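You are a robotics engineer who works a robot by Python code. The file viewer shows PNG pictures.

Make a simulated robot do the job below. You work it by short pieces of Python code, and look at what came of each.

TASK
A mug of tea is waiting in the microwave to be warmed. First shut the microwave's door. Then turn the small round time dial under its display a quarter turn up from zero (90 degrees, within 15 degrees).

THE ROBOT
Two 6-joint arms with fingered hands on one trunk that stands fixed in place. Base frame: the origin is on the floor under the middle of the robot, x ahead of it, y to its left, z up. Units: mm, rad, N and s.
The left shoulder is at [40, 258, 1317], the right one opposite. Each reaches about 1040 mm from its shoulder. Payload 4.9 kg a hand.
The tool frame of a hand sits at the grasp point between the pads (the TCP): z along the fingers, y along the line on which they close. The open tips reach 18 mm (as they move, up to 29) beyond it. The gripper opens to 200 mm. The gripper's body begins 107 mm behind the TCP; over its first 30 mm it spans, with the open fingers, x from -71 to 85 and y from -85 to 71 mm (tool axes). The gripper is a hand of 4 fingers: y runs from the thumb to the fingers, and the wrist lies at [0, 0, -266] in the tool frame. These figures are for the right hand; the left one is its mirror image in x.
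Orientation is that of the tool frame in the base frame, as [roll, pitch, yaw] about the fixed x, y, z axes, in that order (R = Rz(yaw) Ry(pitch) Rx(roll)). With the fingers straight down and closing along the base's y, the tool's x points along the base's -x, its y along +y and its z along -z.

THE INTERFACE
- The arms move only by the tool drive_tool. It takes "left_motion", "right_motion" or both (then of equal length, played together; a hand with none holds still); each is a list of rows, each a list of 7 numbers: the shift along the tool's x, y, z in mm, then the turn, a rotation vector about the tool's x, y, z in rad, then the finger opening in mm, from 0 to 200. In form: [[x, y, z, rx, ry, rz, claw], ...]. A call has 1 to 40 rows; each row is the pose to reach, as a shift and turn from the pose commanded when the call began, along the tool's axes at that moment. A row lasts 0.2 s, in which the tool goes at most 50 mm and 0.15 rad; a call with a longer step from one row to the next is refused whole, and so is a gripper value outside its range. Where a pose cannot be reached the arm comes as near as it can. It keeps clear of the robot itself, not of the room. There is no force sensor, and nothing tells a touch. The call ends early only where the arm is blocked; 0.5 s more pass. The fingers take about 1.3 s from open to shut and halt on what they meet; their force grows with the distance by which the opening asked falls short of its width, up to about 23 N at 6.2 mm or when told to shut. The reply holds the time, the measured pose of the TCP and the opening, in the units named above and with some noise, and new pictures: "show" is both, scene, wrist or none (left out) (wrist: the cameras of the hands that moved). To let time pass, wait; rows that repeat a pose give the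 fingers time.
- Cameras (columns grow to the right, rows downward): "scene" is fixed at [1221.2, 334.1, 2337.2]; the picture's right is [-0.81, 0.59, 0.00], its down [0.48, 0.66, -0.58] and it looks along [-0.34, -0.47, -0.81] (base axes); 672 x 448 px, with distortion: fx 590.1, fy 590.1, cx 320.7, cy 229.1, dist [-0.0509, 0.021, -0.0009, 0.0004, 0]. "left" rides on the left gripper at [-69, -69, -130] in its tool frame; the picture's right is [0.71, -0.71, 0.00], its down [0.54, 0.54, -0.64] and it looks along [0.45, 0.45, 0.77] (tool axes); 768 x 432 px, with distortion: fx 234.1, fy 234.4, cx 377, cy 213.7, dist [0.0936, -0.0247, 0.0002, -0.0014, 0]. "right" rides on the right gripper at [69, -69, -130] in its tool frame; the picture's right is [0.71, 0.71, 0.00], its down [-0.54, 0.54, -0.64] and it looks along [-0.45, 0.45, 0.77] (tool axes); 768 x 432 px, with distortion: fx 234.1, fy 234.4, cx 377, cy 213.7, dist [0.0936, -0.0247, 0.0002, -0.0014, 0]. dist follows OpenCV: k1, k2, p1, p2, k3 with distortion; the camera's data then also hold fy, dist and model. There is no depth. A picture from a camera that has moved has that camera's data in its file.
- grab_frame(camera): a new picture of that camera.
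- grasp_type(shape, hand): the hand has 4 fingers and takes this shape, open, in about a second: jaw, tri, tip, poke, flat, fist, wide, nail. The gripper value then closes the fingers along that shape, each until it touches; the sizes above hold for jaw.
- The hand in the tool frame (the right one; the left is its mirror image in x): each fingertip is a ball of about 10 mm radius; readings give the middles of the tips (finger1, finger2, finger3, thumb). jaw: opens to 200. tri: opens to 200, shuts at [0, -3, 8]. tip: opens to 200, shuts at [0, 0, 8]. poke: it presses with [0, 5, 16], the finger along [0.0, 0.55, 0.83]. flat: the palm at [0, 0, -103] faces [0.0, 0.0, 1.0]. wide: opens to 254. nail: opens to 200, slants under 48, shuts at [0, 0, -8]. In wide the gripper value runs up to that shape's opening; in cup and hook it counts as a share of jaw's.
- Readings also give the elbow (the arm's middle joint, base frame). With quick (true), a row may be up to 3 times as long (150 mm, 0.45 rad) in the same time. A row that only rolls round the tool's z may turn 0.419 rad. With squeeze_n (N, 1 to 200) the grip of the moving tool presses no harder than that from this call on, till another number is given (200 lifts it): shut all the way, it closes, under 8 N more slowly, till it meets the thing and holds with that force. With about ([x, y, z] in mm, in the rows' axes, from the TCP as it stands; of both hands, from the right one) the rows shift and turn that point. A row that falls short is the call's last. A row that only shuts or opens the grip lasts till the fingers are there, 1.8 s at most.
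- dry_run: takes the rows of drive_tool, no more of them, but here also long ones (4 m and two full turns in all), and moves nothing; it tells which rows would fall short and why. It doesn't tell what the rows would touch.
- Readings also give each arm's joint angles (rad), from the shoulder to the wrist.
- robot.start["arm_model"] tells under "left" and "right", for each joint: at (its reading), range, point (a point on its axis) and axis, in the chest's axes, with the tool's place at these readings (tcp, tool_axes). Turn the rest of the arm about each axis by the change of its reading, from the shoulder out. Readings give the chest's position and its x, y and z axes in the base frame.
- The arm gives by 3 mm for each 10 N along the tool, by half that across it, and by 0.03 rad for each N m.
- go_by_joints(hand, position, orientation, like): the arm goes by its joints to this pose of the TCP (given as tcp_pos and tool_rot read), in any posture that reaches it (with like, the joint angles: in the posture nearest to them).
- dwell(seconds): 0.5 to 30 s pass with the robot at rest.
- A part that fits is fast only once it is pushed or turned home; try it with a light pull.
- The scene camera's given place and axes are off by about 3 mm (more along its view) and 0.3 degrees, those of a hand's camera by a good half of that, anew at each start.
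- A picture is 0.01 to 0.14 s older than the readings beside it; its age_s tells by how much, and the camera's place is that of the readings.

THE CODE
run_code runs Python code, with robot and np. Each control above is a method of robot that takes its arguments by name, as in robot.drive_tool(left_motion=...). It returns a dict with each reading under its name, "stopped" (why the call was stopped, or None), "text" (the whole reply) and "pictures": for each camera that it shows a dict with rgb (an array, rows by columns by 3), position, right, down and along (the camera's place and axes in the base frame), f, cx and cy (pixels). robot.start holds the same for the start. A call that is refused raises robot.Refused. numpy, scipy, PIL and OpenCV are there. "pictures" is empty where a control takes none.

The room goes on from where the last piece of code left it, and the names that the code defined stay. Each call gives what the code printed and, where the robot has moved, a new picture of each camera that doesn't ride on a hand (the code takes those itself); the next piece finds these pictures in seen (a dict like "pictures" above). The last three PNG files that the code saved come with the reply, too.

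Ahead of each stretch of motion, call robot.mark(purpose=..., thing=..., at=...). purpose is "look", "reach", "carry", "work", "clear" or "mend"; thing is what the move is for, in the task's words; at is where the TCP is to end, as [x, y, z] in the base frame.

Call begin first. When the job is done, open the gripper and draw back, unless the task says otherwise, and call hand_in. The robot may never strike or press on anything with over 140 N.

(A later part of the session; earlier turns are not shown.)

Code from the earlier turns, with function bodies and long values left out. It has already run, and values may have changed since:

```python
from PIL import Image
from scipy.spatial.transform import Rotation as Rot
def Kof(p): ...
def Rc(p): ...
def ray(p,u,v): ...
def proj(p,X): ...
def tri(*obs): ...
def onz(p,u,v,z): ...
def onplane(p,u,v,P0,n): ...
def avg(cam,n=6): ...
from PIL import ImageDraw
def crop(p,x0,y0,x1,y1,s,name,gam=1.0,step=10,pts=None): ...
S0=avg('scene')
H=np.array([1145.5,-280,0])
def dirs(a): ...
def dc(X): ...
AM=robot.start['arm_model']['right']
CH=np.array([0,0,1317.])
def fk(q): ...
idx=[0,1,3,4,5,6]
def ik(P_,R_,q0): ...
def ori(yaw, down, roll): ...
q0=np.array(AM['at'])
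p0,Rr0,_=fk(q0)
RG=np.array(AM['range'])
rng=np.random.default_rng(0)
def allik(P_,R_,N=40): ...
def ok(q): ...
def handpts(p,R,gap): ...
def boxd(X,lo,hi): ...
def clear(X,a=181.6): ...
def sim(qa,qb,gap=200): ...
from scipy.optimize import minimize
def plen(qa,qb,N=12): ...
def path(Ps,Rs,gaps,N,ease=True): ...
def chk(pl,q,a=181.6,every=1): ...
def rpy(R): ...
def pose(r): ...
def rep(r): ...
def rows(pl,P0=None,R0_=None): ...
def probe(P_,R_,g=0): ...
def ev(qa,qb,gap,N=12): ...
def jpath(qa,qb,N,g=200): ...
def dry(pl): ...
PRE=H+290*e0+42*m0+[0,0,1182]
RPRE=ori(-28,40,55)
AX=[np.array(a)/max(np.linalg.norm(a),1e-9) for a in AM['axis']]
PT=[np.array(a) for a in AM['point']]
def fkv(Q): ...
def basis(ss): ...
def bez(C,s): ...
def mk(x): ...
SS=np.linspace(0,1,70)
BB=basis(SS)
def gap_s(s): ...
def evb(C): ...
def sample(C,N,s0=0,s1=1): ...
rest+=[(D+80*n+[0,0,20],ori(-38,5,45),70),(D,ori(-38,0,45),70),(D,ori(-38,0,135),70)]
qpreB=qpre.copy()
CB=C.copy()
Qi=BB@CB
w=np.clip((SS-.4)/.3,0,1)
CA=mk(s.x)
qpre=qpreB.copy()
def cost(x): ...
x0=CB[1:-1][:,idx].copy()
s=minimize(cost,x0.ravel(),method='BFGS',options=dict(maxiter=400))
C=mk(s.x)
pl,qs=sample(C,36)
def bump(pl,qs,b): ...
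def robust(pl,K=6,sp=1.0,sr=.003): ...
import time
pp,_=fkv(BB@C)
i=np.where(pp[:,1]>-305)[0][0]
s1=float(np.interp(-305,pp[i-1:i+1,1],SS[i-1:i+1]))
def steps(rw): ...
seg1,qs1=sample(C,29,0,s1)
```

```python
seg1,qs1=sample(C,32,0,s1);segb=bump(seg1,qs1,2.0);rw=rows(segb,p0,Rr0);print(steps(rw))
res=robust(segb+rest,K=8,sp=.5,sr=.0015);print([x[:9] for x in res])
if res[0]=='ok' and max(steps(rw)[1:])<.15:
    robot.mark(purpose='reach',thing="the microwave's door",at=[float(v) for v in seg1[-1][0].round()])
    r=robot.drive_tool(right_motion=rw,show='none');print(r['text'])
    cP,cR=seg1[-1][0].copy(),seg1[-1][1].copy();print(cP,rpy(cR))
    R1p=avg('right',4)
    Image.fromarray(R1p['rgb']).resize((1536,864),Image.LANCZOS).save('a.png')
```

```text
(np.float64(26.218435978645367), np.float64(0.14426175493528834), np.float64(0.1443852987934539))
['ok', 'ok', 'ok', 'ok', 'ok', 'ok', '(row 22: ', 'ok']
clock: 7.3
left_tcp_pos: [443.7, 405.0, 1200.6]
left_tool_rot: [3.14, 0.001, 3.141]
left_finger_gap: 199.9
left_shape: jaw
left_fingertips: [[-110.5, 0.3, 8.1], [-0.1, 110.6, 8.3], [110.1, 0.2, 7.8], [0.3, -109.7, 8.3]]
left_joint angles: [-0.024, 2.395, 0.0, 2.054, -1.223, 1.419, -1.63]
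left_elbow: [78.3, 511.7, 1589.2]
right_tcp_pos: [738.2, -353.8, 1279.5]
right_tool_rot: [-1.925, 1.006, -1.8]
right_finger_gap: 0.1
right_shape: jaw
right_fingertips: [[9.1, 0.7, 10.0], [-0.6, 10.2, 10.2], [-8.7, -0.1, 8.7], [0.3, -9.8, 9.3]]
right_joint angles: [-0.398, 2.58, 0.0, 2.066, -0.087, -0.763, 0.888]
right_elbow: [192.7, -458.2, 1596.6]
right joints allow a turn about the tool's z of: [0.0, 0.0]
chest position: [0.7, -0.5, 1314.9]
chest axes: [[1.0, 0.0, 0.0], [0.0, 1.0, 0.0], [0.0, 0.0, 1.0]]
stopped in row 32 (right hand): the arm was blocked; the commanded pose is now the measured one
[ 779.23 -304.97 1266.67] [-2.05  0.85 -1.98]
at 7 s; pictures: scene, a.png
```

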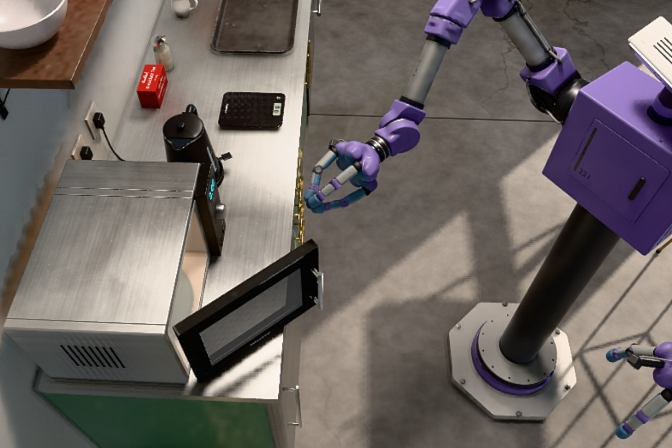

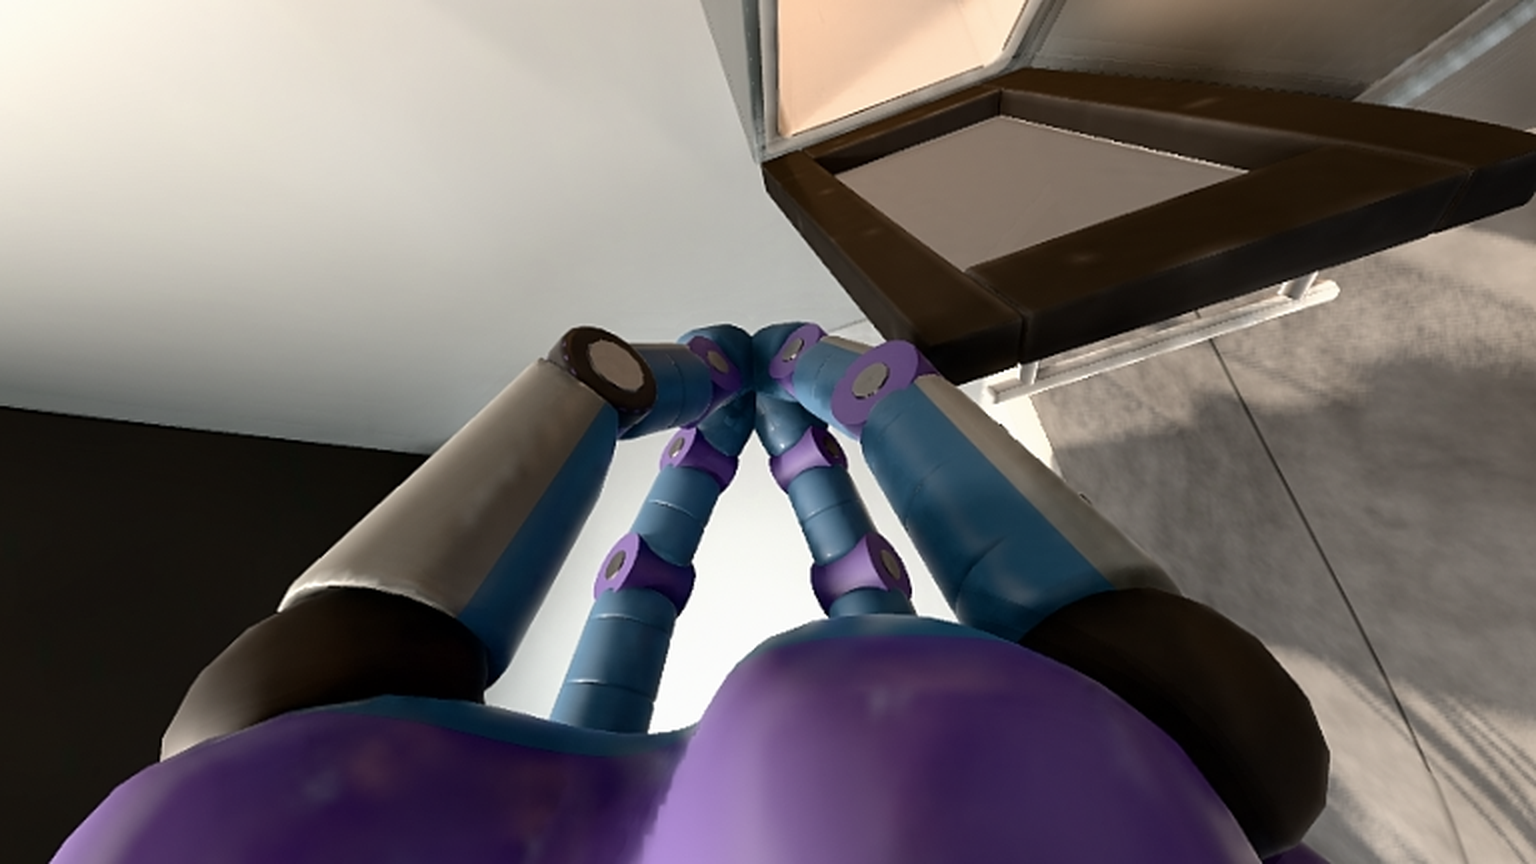

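```python
cP,cR=pose(r);qc=np.array(r['right_joint angles']);print(fk(qc)[0],cP)
def sim2(qa,qb,gap=0):
    pa=fk(qa)[0];pb=fk(qb)[0]
    for s in np.linspace(0,1,11):
        p,R,pts=fk(qa+(qb-qa)*s)
        print(round(s,1),p.round(),'z',R[:,2],'dev',np.linalg.norm(p-pa-(pb-pa)*s).round(),'elb',pts[3].round(),{k:int(v) for k,v in clear(handpts(p,R,gap)).items()})
for P_,R_ in [([790,-310,1280],ori(-10,20,75)),([760,-370,1290],ori(-5,10,90))]:
    q,e=ik(np.array(P_,float),R_,qs1[-1]);print(P_,q,ok(q),ev(qc,q,0,20)[0],probe(P_,R_));sim2(qc,q)
```

```text
[ 737.52 -352.65 1279.43] [ 738.2 -353.8 1279.5]
[790, -310, 1280] [ 0.7   0.03  0.    1.88  0.35 -1.63 -2.02] True {'L': np.float64(791.7193215788147), 'A': 1.8686888675088982, 'cl': np.float64(63.23114715358303), 'low': np.float64(1222.8970316894413), 'zm': np.float64(1243.6584886910175), 'off': np.float64(204.59115783357305)}  another posture of the arm reaches the last pose)
0.0 [ 738. -353. 1279.] z [ 0.98  0.07 -0.19] dev 0.0 elb [ 193. -457. 1595.] {'door': 88, 'handle': 144, 'mw': 277, 'counter': 350, 'kettle': 376}
0.1 [ 733. -431. 1347.] z [ 1.   -0.05  0.  ] dev 107.0 elb [ 144. -530. 1553.] {'door': 172, 'handle': 228, 'mw': 264, 'counter': 394, 'kettle': 344}
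0.2 [ 715. -509. 1388.] z [ 0.97 -0.2   0.14] dev 200.0 elb [ 104. -586. 1487.] {'door': 238, 'handle': 292, 'mw': 264, 'counter': 418, 'kettle': 326}
0.3 [ 692. -577. 1399.] z [ 0.91 -0.35  0.2 ] dev 273.0 elb [  79. -620. 1405.] {'door': 279, 'handle': 332, 'mw': 258, 'counter': 418, 'kettle': 291}
0.4 [ 675. -628. 1384.] z [ 0.85 -0.49  0.2 ] dev 321.0 elb [  73. -631. 1314.] {'door': 303, 'handle': 354, 'mw': 246, 'counter': 403, 'kettle': 257}
0.5 [ 669. -653. 1350.] z [ 0.8  -0.59  0.13] dev 342.0 elb [  87. -618. 1225.] {'door': 303, 'handle': 350, 'mw': 222, 'counter': 378, 'kettle': 225}
0.6 [ 678. -646. 1307.] z [ 0.77 -0.63  0.02] dev 333.0 elb [ 119. -582. 1146.] {'door': 279, 'handle': 323, 'mw': 187, 'counter': 349, 'kettle': 196}
0.7 [ 702. -606. 1268.] z [ 0.79 -0.61 -0.1 ] dev 293.0 elb [ 165. -525. 1085.] {'door': 234, 'handle': 277, 'mw': 157, 'counter': 326, 'kettle': 204}
0.8 [ 736. -534. 1246.] z [ 0.83 -0.52 -0.22] dev 222.0 elb [ 216. -450. 1048.] {'door': 169, 'handle': 212, 'mw': 163, 'counter': 312, 'kettle': 264}
0.9 [ 769. -433. 1248.] z [ 0.88 -0.37 -0.31] dev 124.0 elb [ 266. -363. 1037.] {'door': 91, 'handle': 142, 'mw': 198, 'counter': 320, 'kettle': 361}
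1.0 [ 790. -310. 1280.] z [ 0.93 -0.16 -0.34] dev 0.0 elb [ 304. -269. 1052.] {'door': 75, 'handle': 125, 'mw': 263, 'counter': 359, 'kettle': 457}
[760, -370, 1290] [ 0.53  0.39  0.    2.01  0.56 -1.34 -1.74] True {'L': np.float64(554.9512642591309), 'A': 1.190331277338831, 'cl': np.float64(97.55073692096474), 'low': np.float64(1240.562709029881), 'zm': np.float64(1270.1825844673044), 'off': np.float64(224.04070647979208)}  another posture of the arm reaches the last pose)
0.0 [ 738. -353. 1279.] z [ 0.98  0.07 -0.19] dev 0.0 elb [ 193. -457. 1595.] {'door': 88, 'handle': 144, 'mw': 277, 'counter': 350, 'kettle': 376}
0.1 [ 732. -418. 1328.] z [ 1.   -0.03 -0.05] dev 80.0 elb [ 151. -521. 1560.] {'door': 156, 'handle': 211, 'mw': 262, 'counter': 382, 'kettle': 347}
0.2 [ 718. -479. 1357.] z [ 0.99 -0.15  0.04] dev 147.0 elb [ 115. -572. 1507.] {'door': 205, 'handle': 261, 'mw': 255, 'counter': 398, 'kettle': 328}
0.3 [ 703. -532. 1367.] z [ 0.96 -0.26  0.09] dev 198.0 elb [  88. -608. 1441.] {'door': 245, 'handle': 297, 'mw': 246, 'counter': 401, 'kettle': 307}
0.4 [ 690. -571. 1360.] z [ 0.93 -0.35  0.09] dev 232.0 elb [  74. -628. 1366.] {'door': 264, 'handle': 314, 'mw': 232, 'counter': 393, 'kettle': 278}
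0.5 [ 684. -592. 1340.] z [ 0.91 -0.42  0.06] dev 246.0 elb [  75. -630. 1288.] {'door': 268, 'handle': 317, 'mw': 216, 'counter': 376, 'kettle': 258}
0.6 [ 687. -591. 1314.] z [ 0.9  -0.45 -0.  ] dev 238.0 elb [  90. -614. 1212.] {'door': 256, 'handle': 303, 'mw': 199, 'counter': 357, 'kettle': 243}
0.7 [ 699. -567. 1289.] z [ 0.9  -0.42 -0.07] dev 210.0 elb [ 118. -582. 1145.] {'door': 229, 'handle': 275, 'mw': 186, 'counter': 341, 'kettle': 249}
0.8 [ 719. -521. 1273.] z [ 0.93 -0.35 -0.13] dev 159.0 elb [ 156. -534. 1091.] {'door': 187, 'handle': 235, 'mw': 190, 'counter': 334, 'kettle': 286}
0.9 [ 741. -454. 1272.] z [ 0.96 -0.24 -0.17] dev 89.0 elb [ 199. -472. 1054.] {'door': 131, 'handle': 183, 'mw': 212, 'counter': 337, 'kettle': 332}
1.0 [ 760. -370. 1290.] z [ 0.98 -0.09 -0.17] dev 0.0 elb [ 242. -401. 1036.] {'door': 98, 'handle': 151, 'mw': 253, 'counter': 361, 'kettle': 385}
at 7 s; pictures: scene
```

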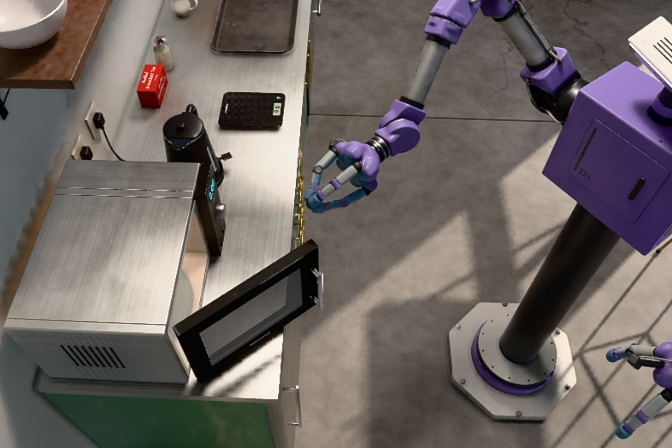

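```python
PV=np.array([815,-275,1245.]);RV=ori(-10,30,70)
def cost(x):
    q=np.zeros(7);q[idx]=x
    m,p,R=ev(qc,q,0,12)
    c=m['L']+np.linalg.norm(PV-p)+150*(m['A']+Rot.from_matrix(R.T@RV).magnitude())+6*max(0,80-m['cl'])+4*max(0,m['off']-120)+4*max(0,1260-m['zm'])
    return c+4000*max(0,q[1]-1.15)+4000*max(0,.5+q[5])+4000*max(0,q[3]-2.3)
s=minimize(cost,np.array([.2,1.1,2.15,.8,-.9,-1.0]),method='SLSQP',options=dict(maxiter=80))
q2=np.zeros(7);q2[idx]=s.x;m,p2,R2=ev(qc,q2,0,20);print(q2,{k:round(float(v),1) for k,v in m.items()});sim2(qc,q2)
print(probe(p2,R2))
```

```text
[-0.02  1.15  0.    2.15 -0.19 -0.5  -0.8 ] {'L': 136.4, 'A': 0.4, 'cl': 95.5, 'low': 1211.8, 'zm': 1268.3, 'off': 36.8}
0.0 [ 738. -353. 1279.] z [ 0.98  0.07 -0.19] dev 0.0 elb [ 193. -457. 1595.] {'door': 88, 'handle': 144, 'mw': 277, 'counter': 350, 'kettle': 376}
0.1 [ 729. -379. 1282.] z [ 0.98  0.06 -0.17] dev 22.0 elb [ 171. -500. 1571.] {'door': 103, 'handle': 161, 'mw': 269, 'counter': 350, 'kettle': 357}
0.2 [ 721. -400. 1282.] z [ 0.99  0.05 -0.15] dev 38.0 elb [ 149. -538. 1541.] {'door': 118, 'handle': 175, 'mw': 262, 'counter': 348, 'kettle': 342}
0.3 [ 713. -416. 1280.] z [ 0.99  0.05 -0.12] dev 50.0 elb [ 129. -570. 1504.] {'door': 130, 'handle': 186, 'mw': 258, 'counter': 345, 'kettle': 331}
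0.4 [ 706. -426. 1277.] z [ 0.99  0.05 -0.1 ] dev 56.0 elb [ 110. -596. 1462.] {'door': 139, 'handle': 193, 'mw': 256, 'counter': 340, 'kettle': 322}
0.5 [ 699. -432. 1273.] z [ 1.    0.06 -0.07] dev 58.0 elb [  95. -615. 1416.] {'door': 144, 'handle': 197, 'mw': 257, 'counter': 335, 'kettle': 318}
0.6 [ 694. -433. 1270.] z [ 1.    0.07 -0.03] dev 54.0 elb [  82. -627. 1366.] {'door': 146, 'handle': 198, 'mw': 259, 'counter': 329, 'kettle': 316}
0.7 [ 690. -429. 1268.] z [1.   0.08 0.01] dev 47.0 elb [  73. -631. 1315.] {'door': 144, 'handle': 197, 'mw': 264, 'counter': 325, 'kettle': 318}
0.8 [ 687. -422. 1269.] z [0.99 0.09 0.06] dev 35.0 elb [  68. -628. 1263.] {'door': 141, 'handle': 194, 'mw': 270, 'counter': 323, 'kettle': 323}
0.9 [ 684. -412. 1271.] z [0.99 0.09 0.11] dev 19.0 elb [  66. -617. 1212.] {'door': 137, 'handle': 190, 'mw': 279, 'counter': 324, 'kettle': 331}
1.0 [ 682. -399. 1277.] z [0.98 0.1  0.17] dev 0.0 elb [  69. -598. 1163.] {'door': 134, 'handle': 188, 'mw': 289, 'counter': 327, 'kettle': 342}
every row is in reach
at 7 s; pictures: scene
```

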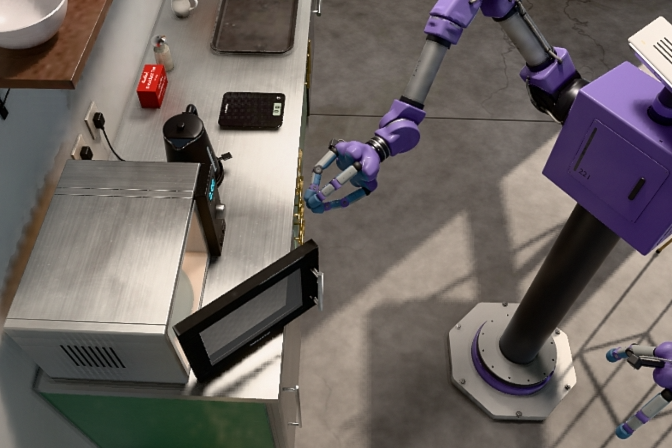

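```python
robot.mark(purpose='mend',thing="the microwave's door (bring the elbow down to reach it)",at=[float(v) for v in p2.round()])
try:
    r=robot.go_by_joints(hand='right',position=[float(v) for v in p2],orientation=[float(v) for v in rpy(R2)],like=[float(v) for v in q2])
    print(r['text']);cP,cR=p2.copy(),R2.copy()
    R2p=avg('right',4)
    Image.fromarray(R2p['rgb']).resize((1536,864),Image.LANCZOS).save('a.png')
except robot.Refused as e: print('refused',e)
```

```text
refused it found no way there; nothing moved
at 7 s; pictures: scene
```

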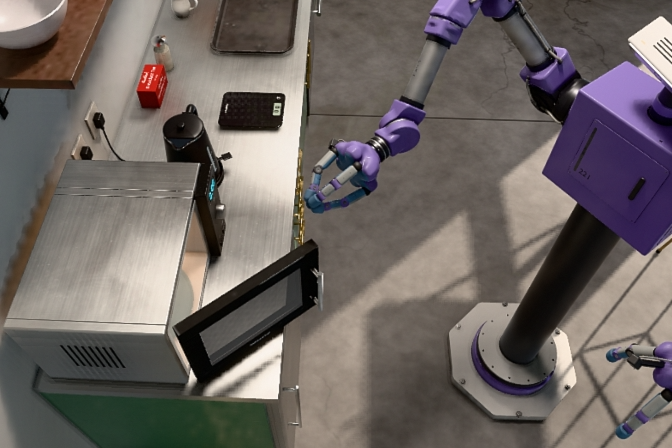

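```python
def cost(x):
    q=np.zeros(7);q[idx]=x
    m,p,R=ev(qc,q,0,12)
    c=m['L']+np.linalg.norm(PV-p)+150*(m['A']+Rot.from_matrix(R.T@RV).magnitude())+6*max(0,90-m['cl'])+4*max(0,m['off']-110)+4*max(0,1265-m['zm'])
    return c+4000*max(0,q[1]-.45)+4000*max(0,.5+q[5])+4000*max(0,q[3]-2.2)
s=minimize(cost,np.array([.4,.45,2.1,.2,-.9,-1.5]),method='SLSQP',options=dict(maxiter=80))
q3=np.zeros(7);q3[idx]=s.x;m,p3,R3=ev(qc,q3,0,20);print(q3,{k:round(float(v),1) for k,v in m.items()});sim2(qc,q3)
print(probe(p3,R3))
for q in allik(p3,R3):
    if ok(q): print(q,{k:round(float(v),1) for k,v in ev(qc,q,0,20)[0].items()})
```

```text
[ 0.1   0.45  0.    2.14 -0.65 -0.62 -1.13] {'L': 185.4, 'A': 0.8, 'cl': 100.9, 'low': 1185.6, 'zm': 1279.1, 'off': 50.7}
0.0 [ 738. -353. 1279.] z [ 0.98  0.07 -0.19] dev 0.0 elb [ 193. -457. 1595.] {'door': 88, 'handle': 144, 'mw': 277, 'counter': 350, 'kettle': 376}
0.1 [ 728. -388. 1289.] z [ 0.99  0.06 -0.13] dev 31.0 elb [ 162. -519. 1556.] {'door': 114, 'handle': 171, 'mw': 266, 'counter': 353, 'kettle': 349}
0.2 [ 717. -417. 1292.] z [ 1.    0.05 -0.06] dev 55.0 elb [ 132. -570. 1504.] {'door': 138, 'handle': 194, 'mw': 258, 'counter': 350, 'kettle': 328}
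0.3 [ 706. -438. 1292.] z [1.   0.04 0.  ] dev 71.0 elb [ 105. -606. 1440.] {'door': 156, 'handle': 211, 'mw': 253, 'counter': 343, 'kettle': 314}
0.4 [ 697. -453. 1289.] z [1.   0.02 0.07] dev 80.0 elb [  84. -627. 1368.] {'door': 169, 'handle': 219, 'mw': 251, 'counter': 333, 'kettle': 306}
0.5 [ 689. -459. 1285.] z [ 0.99 -0.01  0.14] dev 81.0 elb [  69. -631. 1291.] {'door': 175, 'handle': 222, 'mw': 251, 'counter': 324, 'kettle': 305}
0.6 [ 683. -460. 1281.] z [ 0.98 -0.04  0.21] dev 76.0 elb [  62. -618. 1215.] {'door': 174, 'handle': 219, 'mw': 254, 'counter': 317, 'kettle': 310}
0.7 [ 679. -453. 1279.] z [ 0.96 -0.09  0.27] dev 65.0 elb [  64. -589. 1143.] {'door': 168, 'handle': 213, 'mw': 260, 'counter': 312, 'kettle': 322}
0.8 [ 676. -442. 1280.] z [ 0.93 -0.14  0.33] dev 48.0 elb [  72. -545. 1078.] {'door': 159, 'handle': 204, 'mw': 269, 'counter': 313, 'kettle': 339}
0.9 [ 675. -426. 1284.] z [ 0.91 -0.2   0.37] dev 26.0 elb [  86. -488. 1025.] {'door': 149, 'handle': 194, 'mw': 281, 'counter': 318, 'kettle': 362}
1.0 [ 674. -407. 1293.] z [ 0.88 -0.26  0.4 ] dev 0.0 elb [ 105. -420.  986.] {'door': 141, 'handle': 186, 'mw': 295, 'counter': 330, 'kettle': 388}
 another posture of the arm reaches the last pose)
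[ 0.1   0.45  0.    2.14 -0.65 -0.62 -1.13] {'L': 185.4, 'A': 0.8, 'cl': 100.9, 'low': 1185.6, 'zm': 1279.1, 'off': 50.7}
[0.1  0.45 0.   2.14 2.18 0.62 1.69] {'L': 467.4, 'A': 5.9, 'cl': 93.5, 'low': 1148.2, 'zm': 1168.1, 'off': 123.8}
at 7 s; pictures: scene
```

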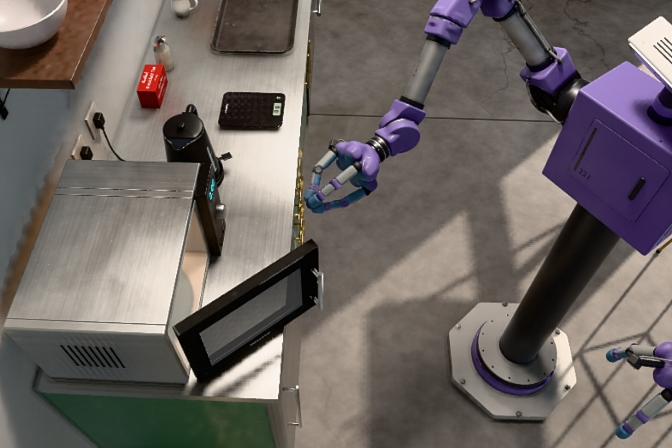

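```python
robot.mark(purpose='mend',thing="the microwave's door (bring the elbow down to reach it)",at=[float(v) for v in p3.round()])
try:
    r=robot.go_by_joints(hand='right',position=[round(float(v),1) for v in p3],orientation=[round(float(v),4) for v in rpy(R3)])
    print(r['text']);cP,cR=p3.copy(),R3.copy()
    R2p=avg('right',4)
    Image.fromarray(R2p['rgb']).resize((1536,864),Image.LANCZOS).save('a.png')
except robot.Refused as e: print('refused',e)
```

```text
refused it found no way there; nothing moved
at 7 s; pictures: scene
```

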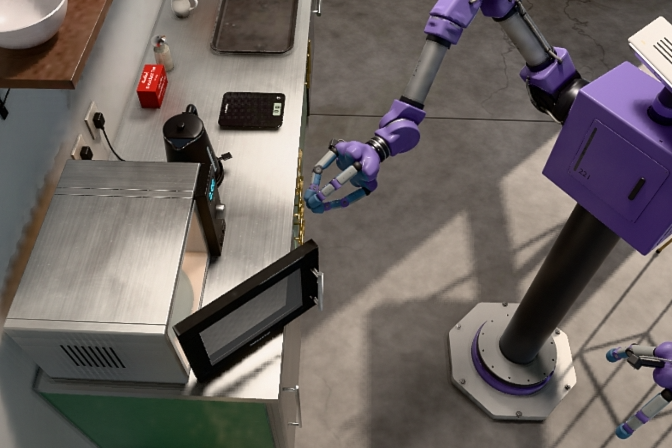

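```python
def fkJ(q):
    R=np.eye(3);p=np.zeros(3);ax=[];pt=[]
    for i in idx:
        a=AX[i];ax.append(R@a);pt.append(R@PT[i]+p)
        K=np.array([[0,-a[2],a[1]],[a[2],0,-a[0]],[-a[1],a[0],0]]);th=q[i]-AM['at'][i]
        Ri=np.eye(3)+np.sin(th)*K+(1-np.cos(th))*(K@K);p=p+R@(PT[i]-Ri@PT[i]);R=R@Ri
    P_=R@TC+p;ax=np.array(ax);pt=np.array(pt)
    return P_+CH,R@TA,np.r_[np.cross(ax,P_-pt).T/1000,ax.T]
TC=np.array(AM['tcp']);TA=np.array(AM['tool_axes']).T;U,_,V=np.linalg.svd(TA);TA=U@V
def track(q,P0,R0_,pl,w,lam,it,kp=0):
    q=q.copy();Wt=np.array([1,1,1,w,w,w]);out=[];pp,RR=P0,R0_
    for P_,R_,g in pl:
        half=Rot.from_rotvec(Rot.from_matrix(R_@RR.T).as_rotvec()/2).as_matrix()@RR
        for Pt,Rt in (((pp+P_)/2,half),(P_,R_)):
            for _ in range(it):
                p,R,J=fkJ(q);E=Rt@R.T
                e=np.r_[(Pt-p)/1000,.5*np.array([E[2,1]-E[1,2],E[0,2]-E[2,0],E[1,0]-E[0,1]])]*Wt
                if np.linalg.norm(e)<2e-4: break
                J=J*Wt[:,None];Ji=J.T@np.linalg.inv(J@J.T+lam**2*np.eye(6))
                dq=Ji@e+kp*(np.eye(6)-Ji@J)@(q0-q)[idx]
                q[idx]+=dq*min(1,.2/np.abs(dq).max());q=np.clip(q,RG[:,0],RG[:,1]+.015)
        pp,RR=P_,R_;out.append(q.copy())
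    return np.array(out)
VAR=[(w,lam,it,kp) for w in (.3,1) for lam in (.01,.03,.06) for it in (4,20) for kp in (0,.02)]
t0=time.time()
for v in VAR:
    Q=track(q0,p0,Rr0,segb,*v);print(v,Q[:,1].min().round(2),Q[-1])
print(time.time()-t0)
qf=np.array([-.1,np.pi/2,0,2.12,0,-.6,-.2]);print(np.linalg.svd(fkJ(qf)[2])[1],np.linalg.svd(fkJ(qf)[2])[2][-1])
```

```text
(0.3, 0.01, 4, 0) 0.15 [ 0.62  0.15  0.    1.94  0.55 -1.55 -1.71]
(0.3, 0.01, 4, 0.02) 1.65 [-0.51  2.58  0.    1.99  0.2  -0.73  0.99]
(0.3, 0.01, 20, 0) 0.15 [ 0.62  0.15  0.    1.94  0.55 -1.55 -1.71]
(0.3, 0.01, 20, 0.02) 1.65 [-0.51  2.58  0.    1.99  0.21 -0.73  1.  ]
(0.3, 0.03, 4, 0) 1.65 [-0.51  2.58  0.    1.99  0.19 -0.72  0.99]
(0.3, 0.03, 4, 0.02) 1.77 [-0.51  2.58  0.    1.99  0.19 -0.72  0.99]
(0.3, 0.03, 20, 0) 0.15 [ 0.62  0.15  0.    1.94  0.55 -1.55 -1.71]
(0.3, 0.03, 20, 0.02) 1.77 [-0.51  2.58  0.    1.99  0.19 -0.72  0.99]
(0.3, 0.06, 4, 0) 1.71 [-0.5   2.58  0.    1.99  0.15 -0.71  0.97]
(0.3, 0.06, 4, 0.02) 1.88 [-0.49  2.58  0.    1.99  0.14 -0.7   0.97]
(0.3, 0.06, 20, 0) 1.64 [-0.5   2.58  0.    1.99  0.15 -0.7   0.97]
(0.3, 0.06, 20, 0.02) 1.88 [-0.49  2.58  0.    1.99  0.14 -0.69  0.97]
(1, 0.01, 4, 0) 0.15 [ 0.62  0.15  0.    1.94  0.55 -1.55 -1.71]
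(1, 0.01, 4, 0.02) 1.65 [-0.51  2.58  0.    1.99  0.21 -0.73  0.99]
(1, 0.01, 20, 0) 0.15 [ 0.62  0.15  0.    1.94  0.55 -1.55 -1.71]
(1, 0.01, 20, 0.02) 1.65 [-0.51  2.58  0.    1.99  0.21 -0.73  1.  ]
(1, 0.03, 4, 0) 1.64 [-0.51  2.58  0.    1.99  0.2  -0.72  0.99]
(1, 0.03, 4, 0.02) 1.76 [-0.51  2.58  0.    1.99  0.2  -0.72  0.99]
(1, 0.03, 20, 0) 0.15 [ 0.62  0.15  0.    1.94  0.55 -1.55 -1.71]
(1, 0.03, 20, 0.02) 1.77 [-0.51  2.58  0.    2.    0.21 -0.72  0.99]
(1, 0.06, 4, 0) 1.71 [-0.5   2.58  0.    2.    0.19 -0.72  0.96]
(1, 0.06, 4, 0.02) 1.88 [-0.5   2.58  0.    2.    0.19 -0.71  0.96]
(1, 0.06, 20, 0) 1.63 [-0.5   2.58  0.    2.    0.19 -0.72  0.96]
(1, 0.06, 20, 0.02) 1.88 [-0.5   2.58  0.    2.    0.19 -0.71  0.96]
4.346600532531738
[1.85 1.41 1.21 0.26 0.2  0.  ] [-0.2   0.41 -0.   -0.41 -0.07  0.79]
at 7 s; pictures: none, as the robot has not moved
```

```python
NB=5;SS=np.linspace(0,1,41);BB=basis(SS)
def nullv(q):
    qq=q.copy();qq[1]=np.pi/2;v=np.linalg.svd(fkJ(qq)[2])[2][-1];return v*np.sign(v[1])
def mk2(x):
    C=np.zeros((NB+1,7));C[0]=qc;C[1:][:,idx]=x.reshape(NB,6);C[:,1]=np.linspace(qc[1],1.05,NB+1);return C
PV=np.array([815,-275,1245.]);RV=ori(-10,30,70)
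def evc(C,mg):
    Q=BB@C;p,R=fkv(Q);dp=np.diff(p,axis=0);L=np.linalg.norm(dp,axis=1).sum()+np.linalg.norm(PV-p[-1])
    A=np.arccos(np.clip((np.einsum('mij,mij->m',R[1:],R[:-1])-1)/2,-1,1-1e-12)).sum()+Rot.from_matrix(R[-1].T@RV).magnitude()
    dQ=np.diff(Q,axis=0);J=(dQ**2).sum()*40;acc=(np.diff(Q,2,axis=0)**2).sum()*40**3
    i=np.argmin(np.abs(Q[:,1]-np.pi/2));v=nullv(Q[i])
    dot=dQ[:,idx]@v/np.abs(dQ[:,1]);wz=np.abs(Q[1:,1]-1.58)<.22
    pen=(np.maximum(0,mg-dot[wz])**2).sum()*3000+(np.maximum(0,Q[:,3]-2.2)**2).sum()*5000+(np.maximum(0,Q[:,5]+.5)**2).sum()*5000+(np.maximum(0,1255-p[:,2])**2).sum()/10
    return L,A,J,acc,pen
sol={}
for mg in (0.1,0.5):
    f=lambda x:np.dot(evc(mk2(x),mg),[1,200,5,.15,1])
    x0=np.linspace(qc,q2,NB+1)[1:][:,idx].ravel()
    s=minimize(f,x0,method='BFGS',options=dict(maxiter=150));C2=mk2(s.x);sol[mg]=C2
    print(mg,np.array(evc(C2,mg)))
    pl,qs=sample(C2,16);pl=[(a,b,0) for a,b,_ in pl]
    for (P_,R_,g),q in zip(pl,qs): print(P_.round(),R_[:,2],q,round(np.degrees(Rot.from_matrix(cR.T@R_).as_rotvec()[2])))
    Pc,Rc_,_=fk(qc)
    for b in (-1,1,3): print(b,np.array([track(qc,Pc,Rc_,bump(pl,qs,b),*v)[-1,1] for v in VAR]).round(1))
```

```text
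0.1 [270.97   1.49   8.07 162.17   1.76]
[ 730. -356. 1280.] [ 0.98  0.07 -0.2 ] [-0.37  2.54  0.    2.08 -0.08 -0.72  0.82] 0
[ 720. -362. 1282.] [ 0.97  0.07 -0.22] [-0.32  2.48  0.    2.1  -0.04 -0.67  0.69] -1
[ 710. -369. 1283.] [ 0.97  0.07 -0.24] [-0.28  2.41  0.    2.12  0.02 -0.62  0.55] -1
[ 703. -374. 1284.] [ 0.96  0.06 -0.26] [-0.24  2.35  0.    2.14  0.08 -0.59  0.41] -2
[ 696. -379. 1284.] [ 0.96  0.07 -0.27] [-0.21  2.28  0.    2.15  0.15 -0.56  0.26] -2
[ 690. -383. 1283.] [ 0.96  0.08 -0.27] [-0.18  2.21  0.    2.16  0.21 -0.54  0.12] -2
[ 686. -386. 1282.] [ 0.96  0.1  -0.26] [-0.15  2.11  0.    2.16  0.26 -0.52 -0.03] -2
[ 682. -387. 1280.] [ 0.96  0.12 -0.23] [-0.12  1.98  0.    2.17  0.26 -0.51 -0.16] -2
[ 682. -388. 1279.] [ 0.97  0.15 -0.17] [-0.11  1.84  0.    2.17  0.18 -0.5  -0.23] -2
[ 682. -389. 1278.] [ 0.98  0.17 -0.09] [-0.1   1.7   0.    2.17  0.04 -0.5  -0.22] -1
[ 680. -389. 1277.] [ 0.98  0.17 -0.01] [-0.11  1.59  0.    2.17 -0.1  -0.5  -0.2 ] 0
[ 677. -389. 1275.] [0.98 0.17 0.07] [-0.11  1.47  0.    2.17 -0.25 -0.5  -0.17] 0
[ 673. -389. 1273.] [0.98 0.15 0.15] [-0.11  1.33  0.    2.17 -0.38 -0.5  -0.19] 1
[ 671. -390. 1269.] [0.97 0.12 0.2 ] [-0.09  1.18  0.    2.17 -0.42 -0.5  -0.29] 1
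[ 671. -388. 1267.] [0.97 0.1  0.21] [-0.07  1.09  0.    2.17 -0.39 -0.5  -0.41] 1
[ 672. -386. 1266.] [0.97 0.09 0.22] [-0.06  1.05  0.    2.17 -0.36 -0.49 -0.48] 1
-1 [1.1 2.1 1.1 2.1 1.1 2.1 1.1 2.1 1.1 2.  1.1 2.  1.1 2.1 1.1 2.1 1.1 2.1
 1.1 2.1 1.1 2.  1.1 2.1]
1 [1.1 1.1 1.1 2.1 1.1 2.1 1.1 2.1 1.1 1.9 1.1 2.  1.1 1.1 1.1 2.1 1.1 2.1
 1.1 2.1 1.1 2.  1.1 2.1]
3 [1.1 1.1 1.1 2.1 1.1 2.1 1.1 2.1 1.1 1.9 1.1 2.  1.1 1.1 1.1 2.1 1.1 2.1
 1.1 2.1 1.1 2.  1.1 2.1]
0.5 [279.56   1.65   9.81 224.63   2.42]
[ 729. -356. 1279.] [ 0.98  0.07 -0.21] [-0.37  2.54  0.    2.09 -0.07 -0.72  0.81] 0
[ 718. -362. 1279.] [ 0.97  0.07 -0.23] [-0.32  2.48  0.    2.11 -0.02 -0.66  0.67] -1
[ 708. -368. 1280.] [ 0.96  0.06 -0.26] [-0.28  2.42  0.    2.13  0.06 -0.62  0.51] -2
[ 699. -374. 1281.] [ 0.96  0.06 -0.28] [-0.23  2.36  0.    2.15  0.14 -0.58  0.35] -2
[ 692. -379. 1281.] [ 0.95  0.06 -0.29] [-0.2   2.29  0.    2.16  0.22 -0.55  0.19] -3
[ 686. -382. 1280.] [ 0.95  0.07 -0.3 ] [-0.16  2.21  0.    2.17  0.3  -0.53  0.03] -3
[ 681. -384. 1279.] [ 0.95  0.09 -0.29] [-0.13  2.11  0.    2.17  0.36 -0.51 -0.13] -3
[ 678. -384. 1277.] [ 0.96  0.13 -0.25] [-0.1   1.96  0.    2.18  0.35 -0.5  -0.27] -3
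[ 679. -384. 1276.] [ 0.97  0.16 -0.17] [-0.1   1.81  0.    2.18  0.21 -0.5  -0.28] -2
[ 680. -385. 1275.] [ 0.98  0.18 -0.09] [-0.1   1.7   0.    2.17  0.05 -0.5  -0.23] -1
[ 679. -385. 1275.] [ 0.98  0.18 -0.02] [-0.11  1.6   0.    2.17 -0.11 -0.5  -0.17] 0
[ 676. -385. 1273.] [0.98 0.18 0.06] [-0.12  1.5   0.    2.17 -0.27 -0.5  -0.12] 1
[ 671. -385. 1271.] [0.98 0.17 0.14] [-0.13  1.38  0.    2.17 -0.43 -0.51 -0.08] 2
[ 666. -386. 1267.] [0.97 0.14 0.21] [-0.13  1.23  0.    2.17 -0.56 -0.51 -0.11] 2
[ 665. -386. 1264.] [0.96 0.1  0.25] [-0.11  1.1   0.    2.17 -0.56 -0.5  -0.24] 2
[ 665. -384. 1263.] [0.96 0.09 0.25] [-0.09  1.05  0.    2.17 -0.53 -0.49 -0.32] 2
-1 [1.1 2.1 1.1 2.1 1.1 2.1 1.1 2.1 1.1 1.5 1.1 2.  1.1 2.1 1.1 2.1 1.1 2.1
 1.1 2.1 1.1 1.5 1.1 2.1]
1 [1.1 1.1 1.1 2.1 1.1 1.1 1.1 2.1 1.1 1.4 1.1 2.  1.1 1.1 1.1 2.1 1.1 1.1
 1.1 2.1 1.1 1.3 1.1 2.1]
3 [1.1 1.1 1.1 2.1 1.1 1.1 1.1 2.1 1.1 1.3 1.1 2.  1.1 1.1 1.1 2.1 1.1 1.1
 1.1 2.1 1.1 1.2 1.1 2.1]
at 7 s; pictures: none, as the robot has not moved
```

```python
C2=sol[0.5];seg2,qs2=sample(C2,13);seg2=[(a,b,0) for a,b,_ in seg2]
Pc,Rc_,_=fk(qc);print(steps(rows(seg2,Pc,Rc_)),[round(q[1],2) for q in qs2])
rest2=[(np.array([780,-305,1267.]),ori(-5,18,80),0)]+rest
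def robust(pl,K=6,sp=1.0,sr=.003):
    o=[]
    for k in range(K):
        Pn=Pc+(rng.normal(0,sp,3) if k else 0);Rn=Rc_@Rot.from_rotvec(rng.normal(0,sr,3)*(k>0)).as_matrix()
        s=robot.dry_run(right_motion=rows(pl,Pn,Rn))['text'].split('\n')[0]
        o.append('ok' if s.startswith('every') else s[s.find('(row'):s.find('rad;')])
    return o
for b in (-8,-6,-4,-2,0,2,4,6,8):
    res=robust(bump(seg2,qs2,b)+rest2,K=6,sp=.5,sr=.0015);print(b,[x[:8] for x in res],res[0])
```

```text
(np.float64(14.998652258258696), np.float64(0.10673379214694725), np.float64(0.10676957173505497)) [np.float64(2.53), np.float64(2.46), np.float64(2.38), np.float64(2.3), np.float64(2.2), np.float64(2.06), np.float64(1.86), np.float64(1.71), np.float64(1.58), np.float64(1.45), np.float64(1.28), np.float64(1.12), np.float64(1.05)]
-8 ['(row 14:', '(row 14:', '(row 14:', '(row 14:', '(row 14:', '(row 14:'] (row 14: joint 2 at its end (1 is at the shoulder); short by 76.0 mm and 0.401 
-6 ['(row 14:', '(row 14:', '(row 14:', '(row 14:', '(row 14:', '(row 14:'] (row 14: joint 2 at its end (1 is at the shoulder); short by 76.0 mm and 0.401 
-4 ['(row 14:', '(row 14:', '(row 14:', '(row 14:', '(row 14:', '(row 14:'] (row 14: joint 2 at its end (1 is at the shoulder); short by 76.0 mm and 0.401 
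-2 ['(row 14:', 'ok', '(row 14:', 'ok', '(row 14:', '(row 14:'] (row 14: joint 2 at its end (1 is at the shoulder); short by 76.0 mm and 0.401 
0 ['ok', 'ok', 'ok', 'ok', 'ok', 'ok'] ok
2 ['ok', 'ok', '(row 10:', 'ok', 'ok', 'ok'] ok
4 ['ok', '(row 9: ', 'ok', 'ok', 'ok', '(row 9: '] ok
6 ['(row 9: ', '(row 9: ', '(row 9: ', '(row 9: ', '(row 9: ', '(row 9: '] (row 9: the arm can't take that pose from this posture; short by 3.0 mm and 0.07 
8 ['(row 9: ', '(row 9: ', '(row 9: ', '(row 9: ', '(row 9: ', '(row 9: '] (row 9: the arm can't take that pose from this posture; short by 4.0 mm and 0.087
at 7 s; pictures: scene
```

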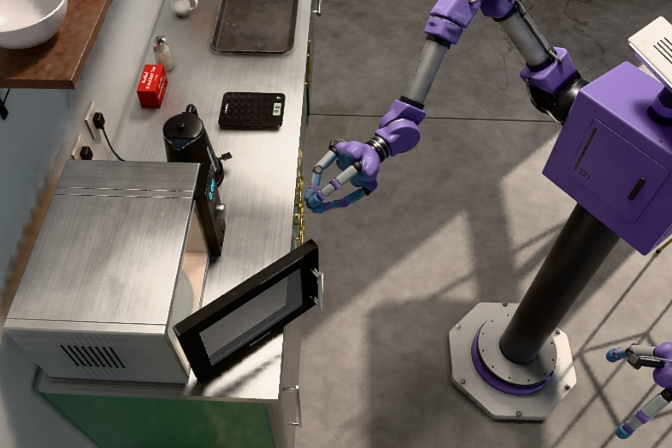

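```python
for mg in (1.0,1.6):
    f=lambda x:np.dot(evc(mk2(x),mg),[1,200,5,.15,1])
    s=minimize(f,sol[.5][1:][:,idx].ravel(),method='BFGS',options=dict(maxiter=150));sol[mg]=mk2(s.x)
for mg,N in ((.5,10),(1.0,12),(1.6,15)):
    C2=sol[mg];sg,qq=sample(C2,N);sg=[(a,b,0) for a,b,_ in sg]
    print(mg,np.array(evc(C2,mg)),np.array(steps(rows(sg,Pc,Rc_))),np.array(qq)[:,1],qq[-1],sg[-1][1][:,2])
    for b in (-4,-2,0,1,2,3,4):
        res=robust(bump(sg,qq,b)+rest2,K=8,sp=.5,sr=.0015);print('  ',b,[x[5:8] if x!='ok' else x for x in res],np.mean([track(qc,Pc,Rc_,bump(sg,qq,b),*v)[-1,1]<1.57 for v in VAR]).round(2))
```

```text
0.5 [279.56   1.65   9.81 224.63   2.42] [18.7   0.15  0.15] [2.52 2.42 2.31 2.18 1.96 1.73 1.56 1.37 1.15 1.05] [-0.09  1.05  0.    2.17 -0.53 -0.49 -0.32] [0.96 0.09 0.25]
   -4 ['11:', '11:', '11:', '11:', '11:', '11:', '11:', '11:'] 0.5
   -2 ['ok', 'ok', 'ok', '11:', '11:', 'ok', 'ok', 'ok'] 0.71
   0 ['ok', 'ok', 'ok', 'ok', 'ok', 'ok', 'ok', 'ok'] 0.75
   1 ['ok', 'ok', 'ok', 'ok', 'ok', 'ok', 'ok', 'ok'] 0.83
   2 ['ok', '7: ', 'ok', 'ok', 'ok', 'ok', 'ok', 'ok'] 0.83
   3 ['7: ', 'ok', 'ok', 'ok', '7: ', 'ok', 'ok', '7: '] 0.83
   4 ['7: ', '7: ', '7: ', '7: ', 'ok', '7: ', '7: ', '7: '] 0.83
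1.0 [299.25   1.82  12.54 338.47   3.75] [17.38  0.12  0.12] [2.53 2.45 2.36 2.26 2.13 1.89 1.73 1.61 1.49 1.35 1.15 1.05] [-0.13  1.05  0.    2.17 -0.75 -0.48 -0.06] [0.95 0.11 0.3 ]
   -4 ['13:', '13:', '13:', '13:', '13:', '13:', '13:', '13:'] 0.54
   -2 ['ok', '13:', 'ok', '13:', 'ok', 'ok', 'ok', '13:'] 0.67
   0 ['ok', 'ok', 'ok', 'ok', 'ok', 'ok', 'ok', 'ok'] 0.83
   1 ['ok', 'ok', 'ok', 'ok', 'ok', '9: ', 'ok', 'ok'] 0.92
   2 ['ok', '9: ', 'ok', 'ok', '9: ', '9: ', '9: ', 'ok'] 0.88
   3 ['9: ', 'ok', '9: ', '9: ', '9: ', 'ok', '9: ', '9: '] 0.92
   4 ['9: ', '8: ', '9: ', '8: ', 'ok', '9: ', '9: ', '9: '] 0.92
1.6 [320.66   2.08  16.87 409.4    5.59] [15.6   0.12  0.12] [2.54 2.47 2.4  2.32 2.23 2.09 1.89 1.77 1.68 1.59 1.51 1.42 1.31 1.16
 1.05] [-0.16  1.05  0.    2.1  -1.21 -0.48  0.41] [0.91 0.14 0.39]
   -4 ['16:', '16:', '16:', '16:', '16:', '16:', '16:', '16:'] 0.54
   -2 ['ok', '16:', 'ok', 'ok', '16:', '16:', '16:', '16:'] 0.67
   0 ['ok', 'ok', 'ok', 'ok', 'ok', 'ok', 'ok', 'ok'] 0.88
   1 ['ok', 'ok', '11:', '10:', '11:', 'ok', 'ok', 'ok'] 1.0
   2 ['ok', 'ok', '11:', 'ok', '10:', 'ok', '11:', '11:'] 1.0
   3 ['ok', '10:', '11:', 'ok', '10:', '11:', 'ok', '10:'] 1.0
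   4 ['10:', '10:', '10:', 'ok', '11:', '11:', '10:', '10:'] 1.0
at 7 s; pictures: scene
```

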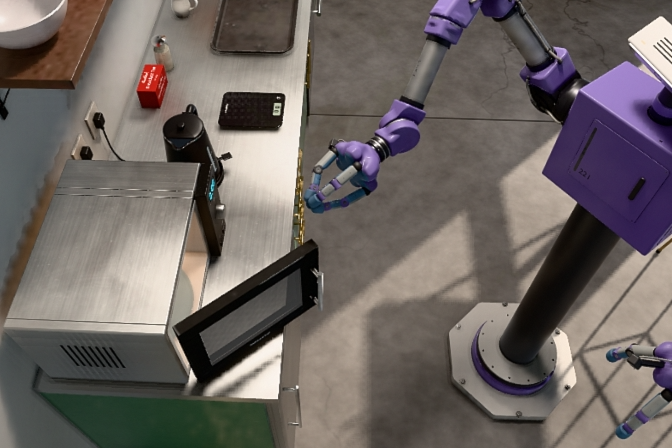

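```python
C2=sol[1.0];sg,qq=sample(C2,11);sg=bump([(a,b,0) for a,b,_ in sg],qq,1.0);rw=rows(sg,Pc,Rc_);print(steps(rw))
res=robust(sg+rest2,K=6,sp=.5,sr=.0015);print(res)
if res[0]=='ok':
    robot.mark(purpose='mend',thing="the microwave's door (bring the elbow down to reach it)",at=[float(v) for v in sg[-1][0].round()])
    r=robot.drive_tool(right_motion=rw,show='none');rep(r);print(r['text'].split('\n')[-1])
    print(sg[-1][0],rpy(sg[-1][1]))
    R2p=avg('right',4)
    Image.fromarray(R2p['rgb']).resize((1536,864),Image.LANCZOS).save('a.png')
```

```text
(np.float64(18.675574961025035), np.float64(0.14350339870767545), np.float64(0.14354716916074287))
['ok', 'ok', 'ok', 'ok', 'ok', 'ok']
stopped None
clock 10.1
right_tcp_pos [657.4, -382.2, 1258.7]
right_tool_rot [-0.957, 1.041, -0.916]
right_finger_gap 0.1
right_fingertips [[9.1, 0.7, 10.0], [-0.6, 10.2, 10.2], [-8.7, -0.1, 8.7], [0.3, -9.8, 9.3]]
right_joint angles [-0.133, 1.058, 0.0, 2.171, -0.733, -0.489, -0.066]
right_elbow [48.4, -584.0, 1131.2]
chest axes: [[1.0, 0.0, 0.0], [0.0, 1.0, -0.0001], [0.0, 0.0001, 1.0]]
[ 657.92 -382.86 1259.17] [-0.95  1.04 -0.91]
at 10 s; pictures: scene, a.png
```

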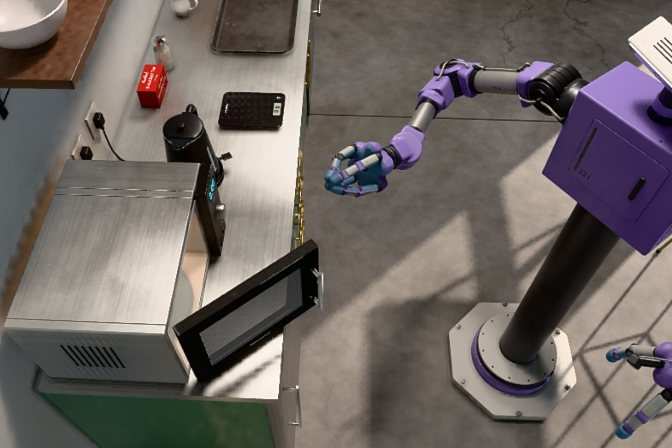

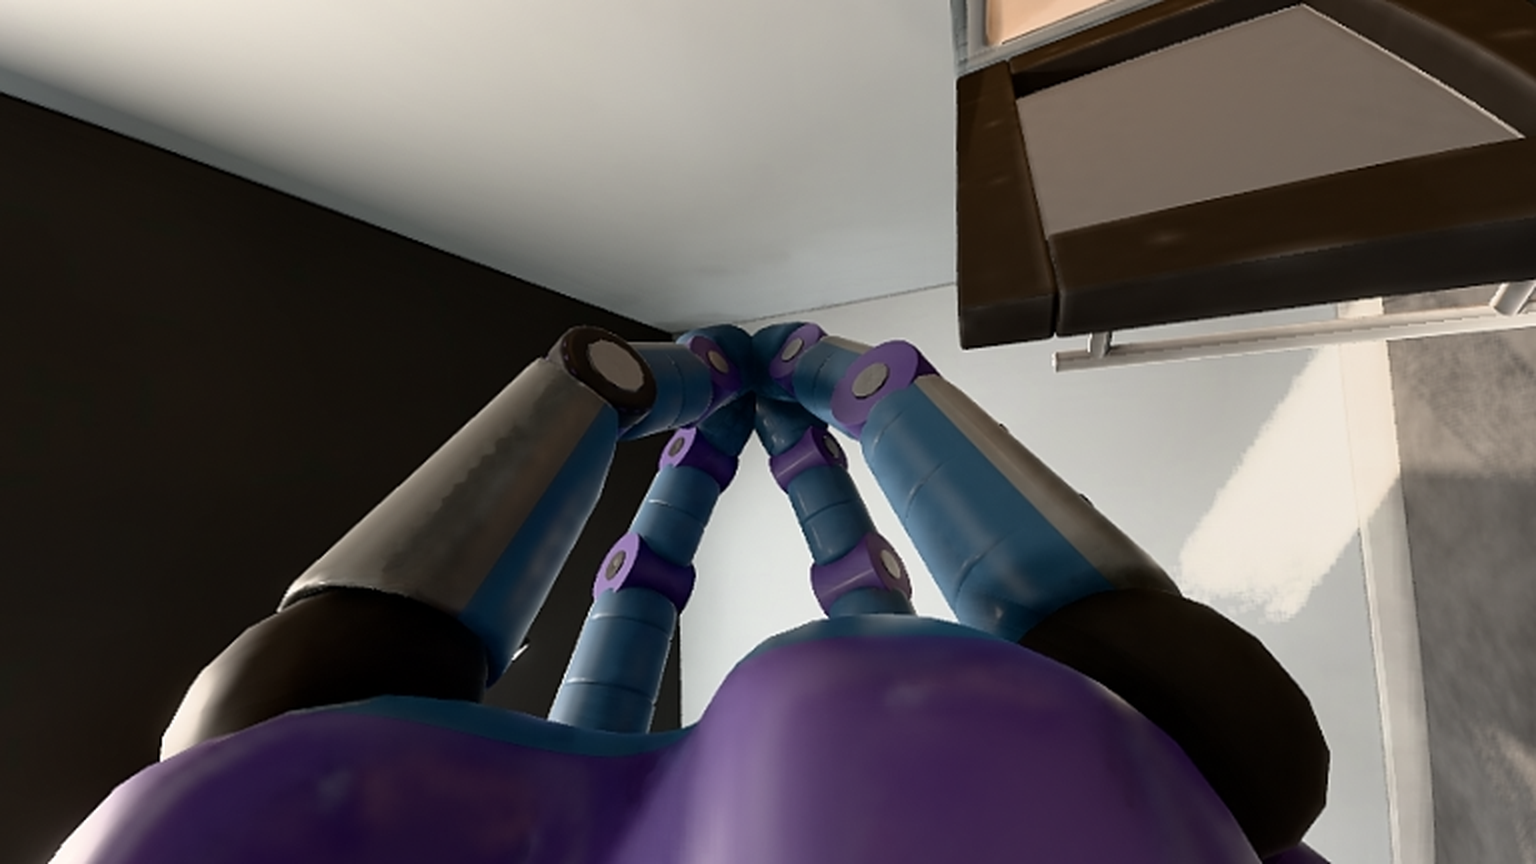

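```python
cP,cR=sg[-1][0].copy(),sg[-1][1].copy();qc=np.array(r['right_joint angles'])
mP,mR=pose(r)
print('free outer top',tri((S0,317.3,246.5),(R2p,480.5,174)))
print('free inner top',tri((S0,311,238.5),(R2p,478.5,145)))
print('handle top',tri((S0,320,273),(R2p,528.5,180.5)),dc(tri((S0,320,273),(R2p,528.5,180.5))[0]))
print('hinge inner top',tri((S0,172,326.5),(R1p,381.5,82.5),(R2p,479,39)))
print('hinge outer top',tri((S0,179,335.5),(R1p,383.5,95)))
for uv in [(870/2,380/2),(793/2,349/2)]:
    X=onplane(R2p,*uv,mP-mR[:,1]*11,mR[:,1]);print(mR.T@(X-mP))
def wire(p,a,name):
    e,m=dirs(a);im=Image.fromarray(p['rgb']).resize((p['rgb'].shape[1]*2,p['rgb'].shape[0]*2),Image.LANCZOS);d=ImageDraw.Draw(im)
    c=lambda r_,o,z:H+r_*e+o*m+[0,0,z]
    for A_,B_ in [((0,0,1193),(371,0,1193)),((0,-27,1193),(371,-27,1193)),((371,0,1193),(371,0,925)),((371,-27,1193),(371,-27,925)),((371,-27,1193),(371,0,1193)),((0,-27,1193),(0,0,1193)),((348,40,1149),(348,40,971))]:
        uv=proj(p,np.linspace(c(*A_),c(*B_),12))*2+.5
        d.line([tuple(x) for x in uv],fill='red')
    im.save(name)
wire(R2p,181.6,'a.png');wire(R1p,181.6,'b.png')
```

```text
free outer top (array([ 778.06, -289.72, 1197.31]), [2.2, 2.2])
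free inner top (array([ 778.22, -322.59, 1195.83]), [7.3, 7.3])
handle top (array([ 798.25, -252.09, 1148.29]), [2.5, 2.5]) [ 346.33   37.6  1148.29]
hinge inner top (array([1148.07, -308.33, 1194.59]), [2.3, 1.1, 3.4])
hinge outer top (array([1146.39, -281.88, 1193.48]), [2.9, 2.9])
[ 45.84 -11.   -42.04]
[ 26.1  -11.    -5.01]
at 10 s; pictures: a.png, b.png
```

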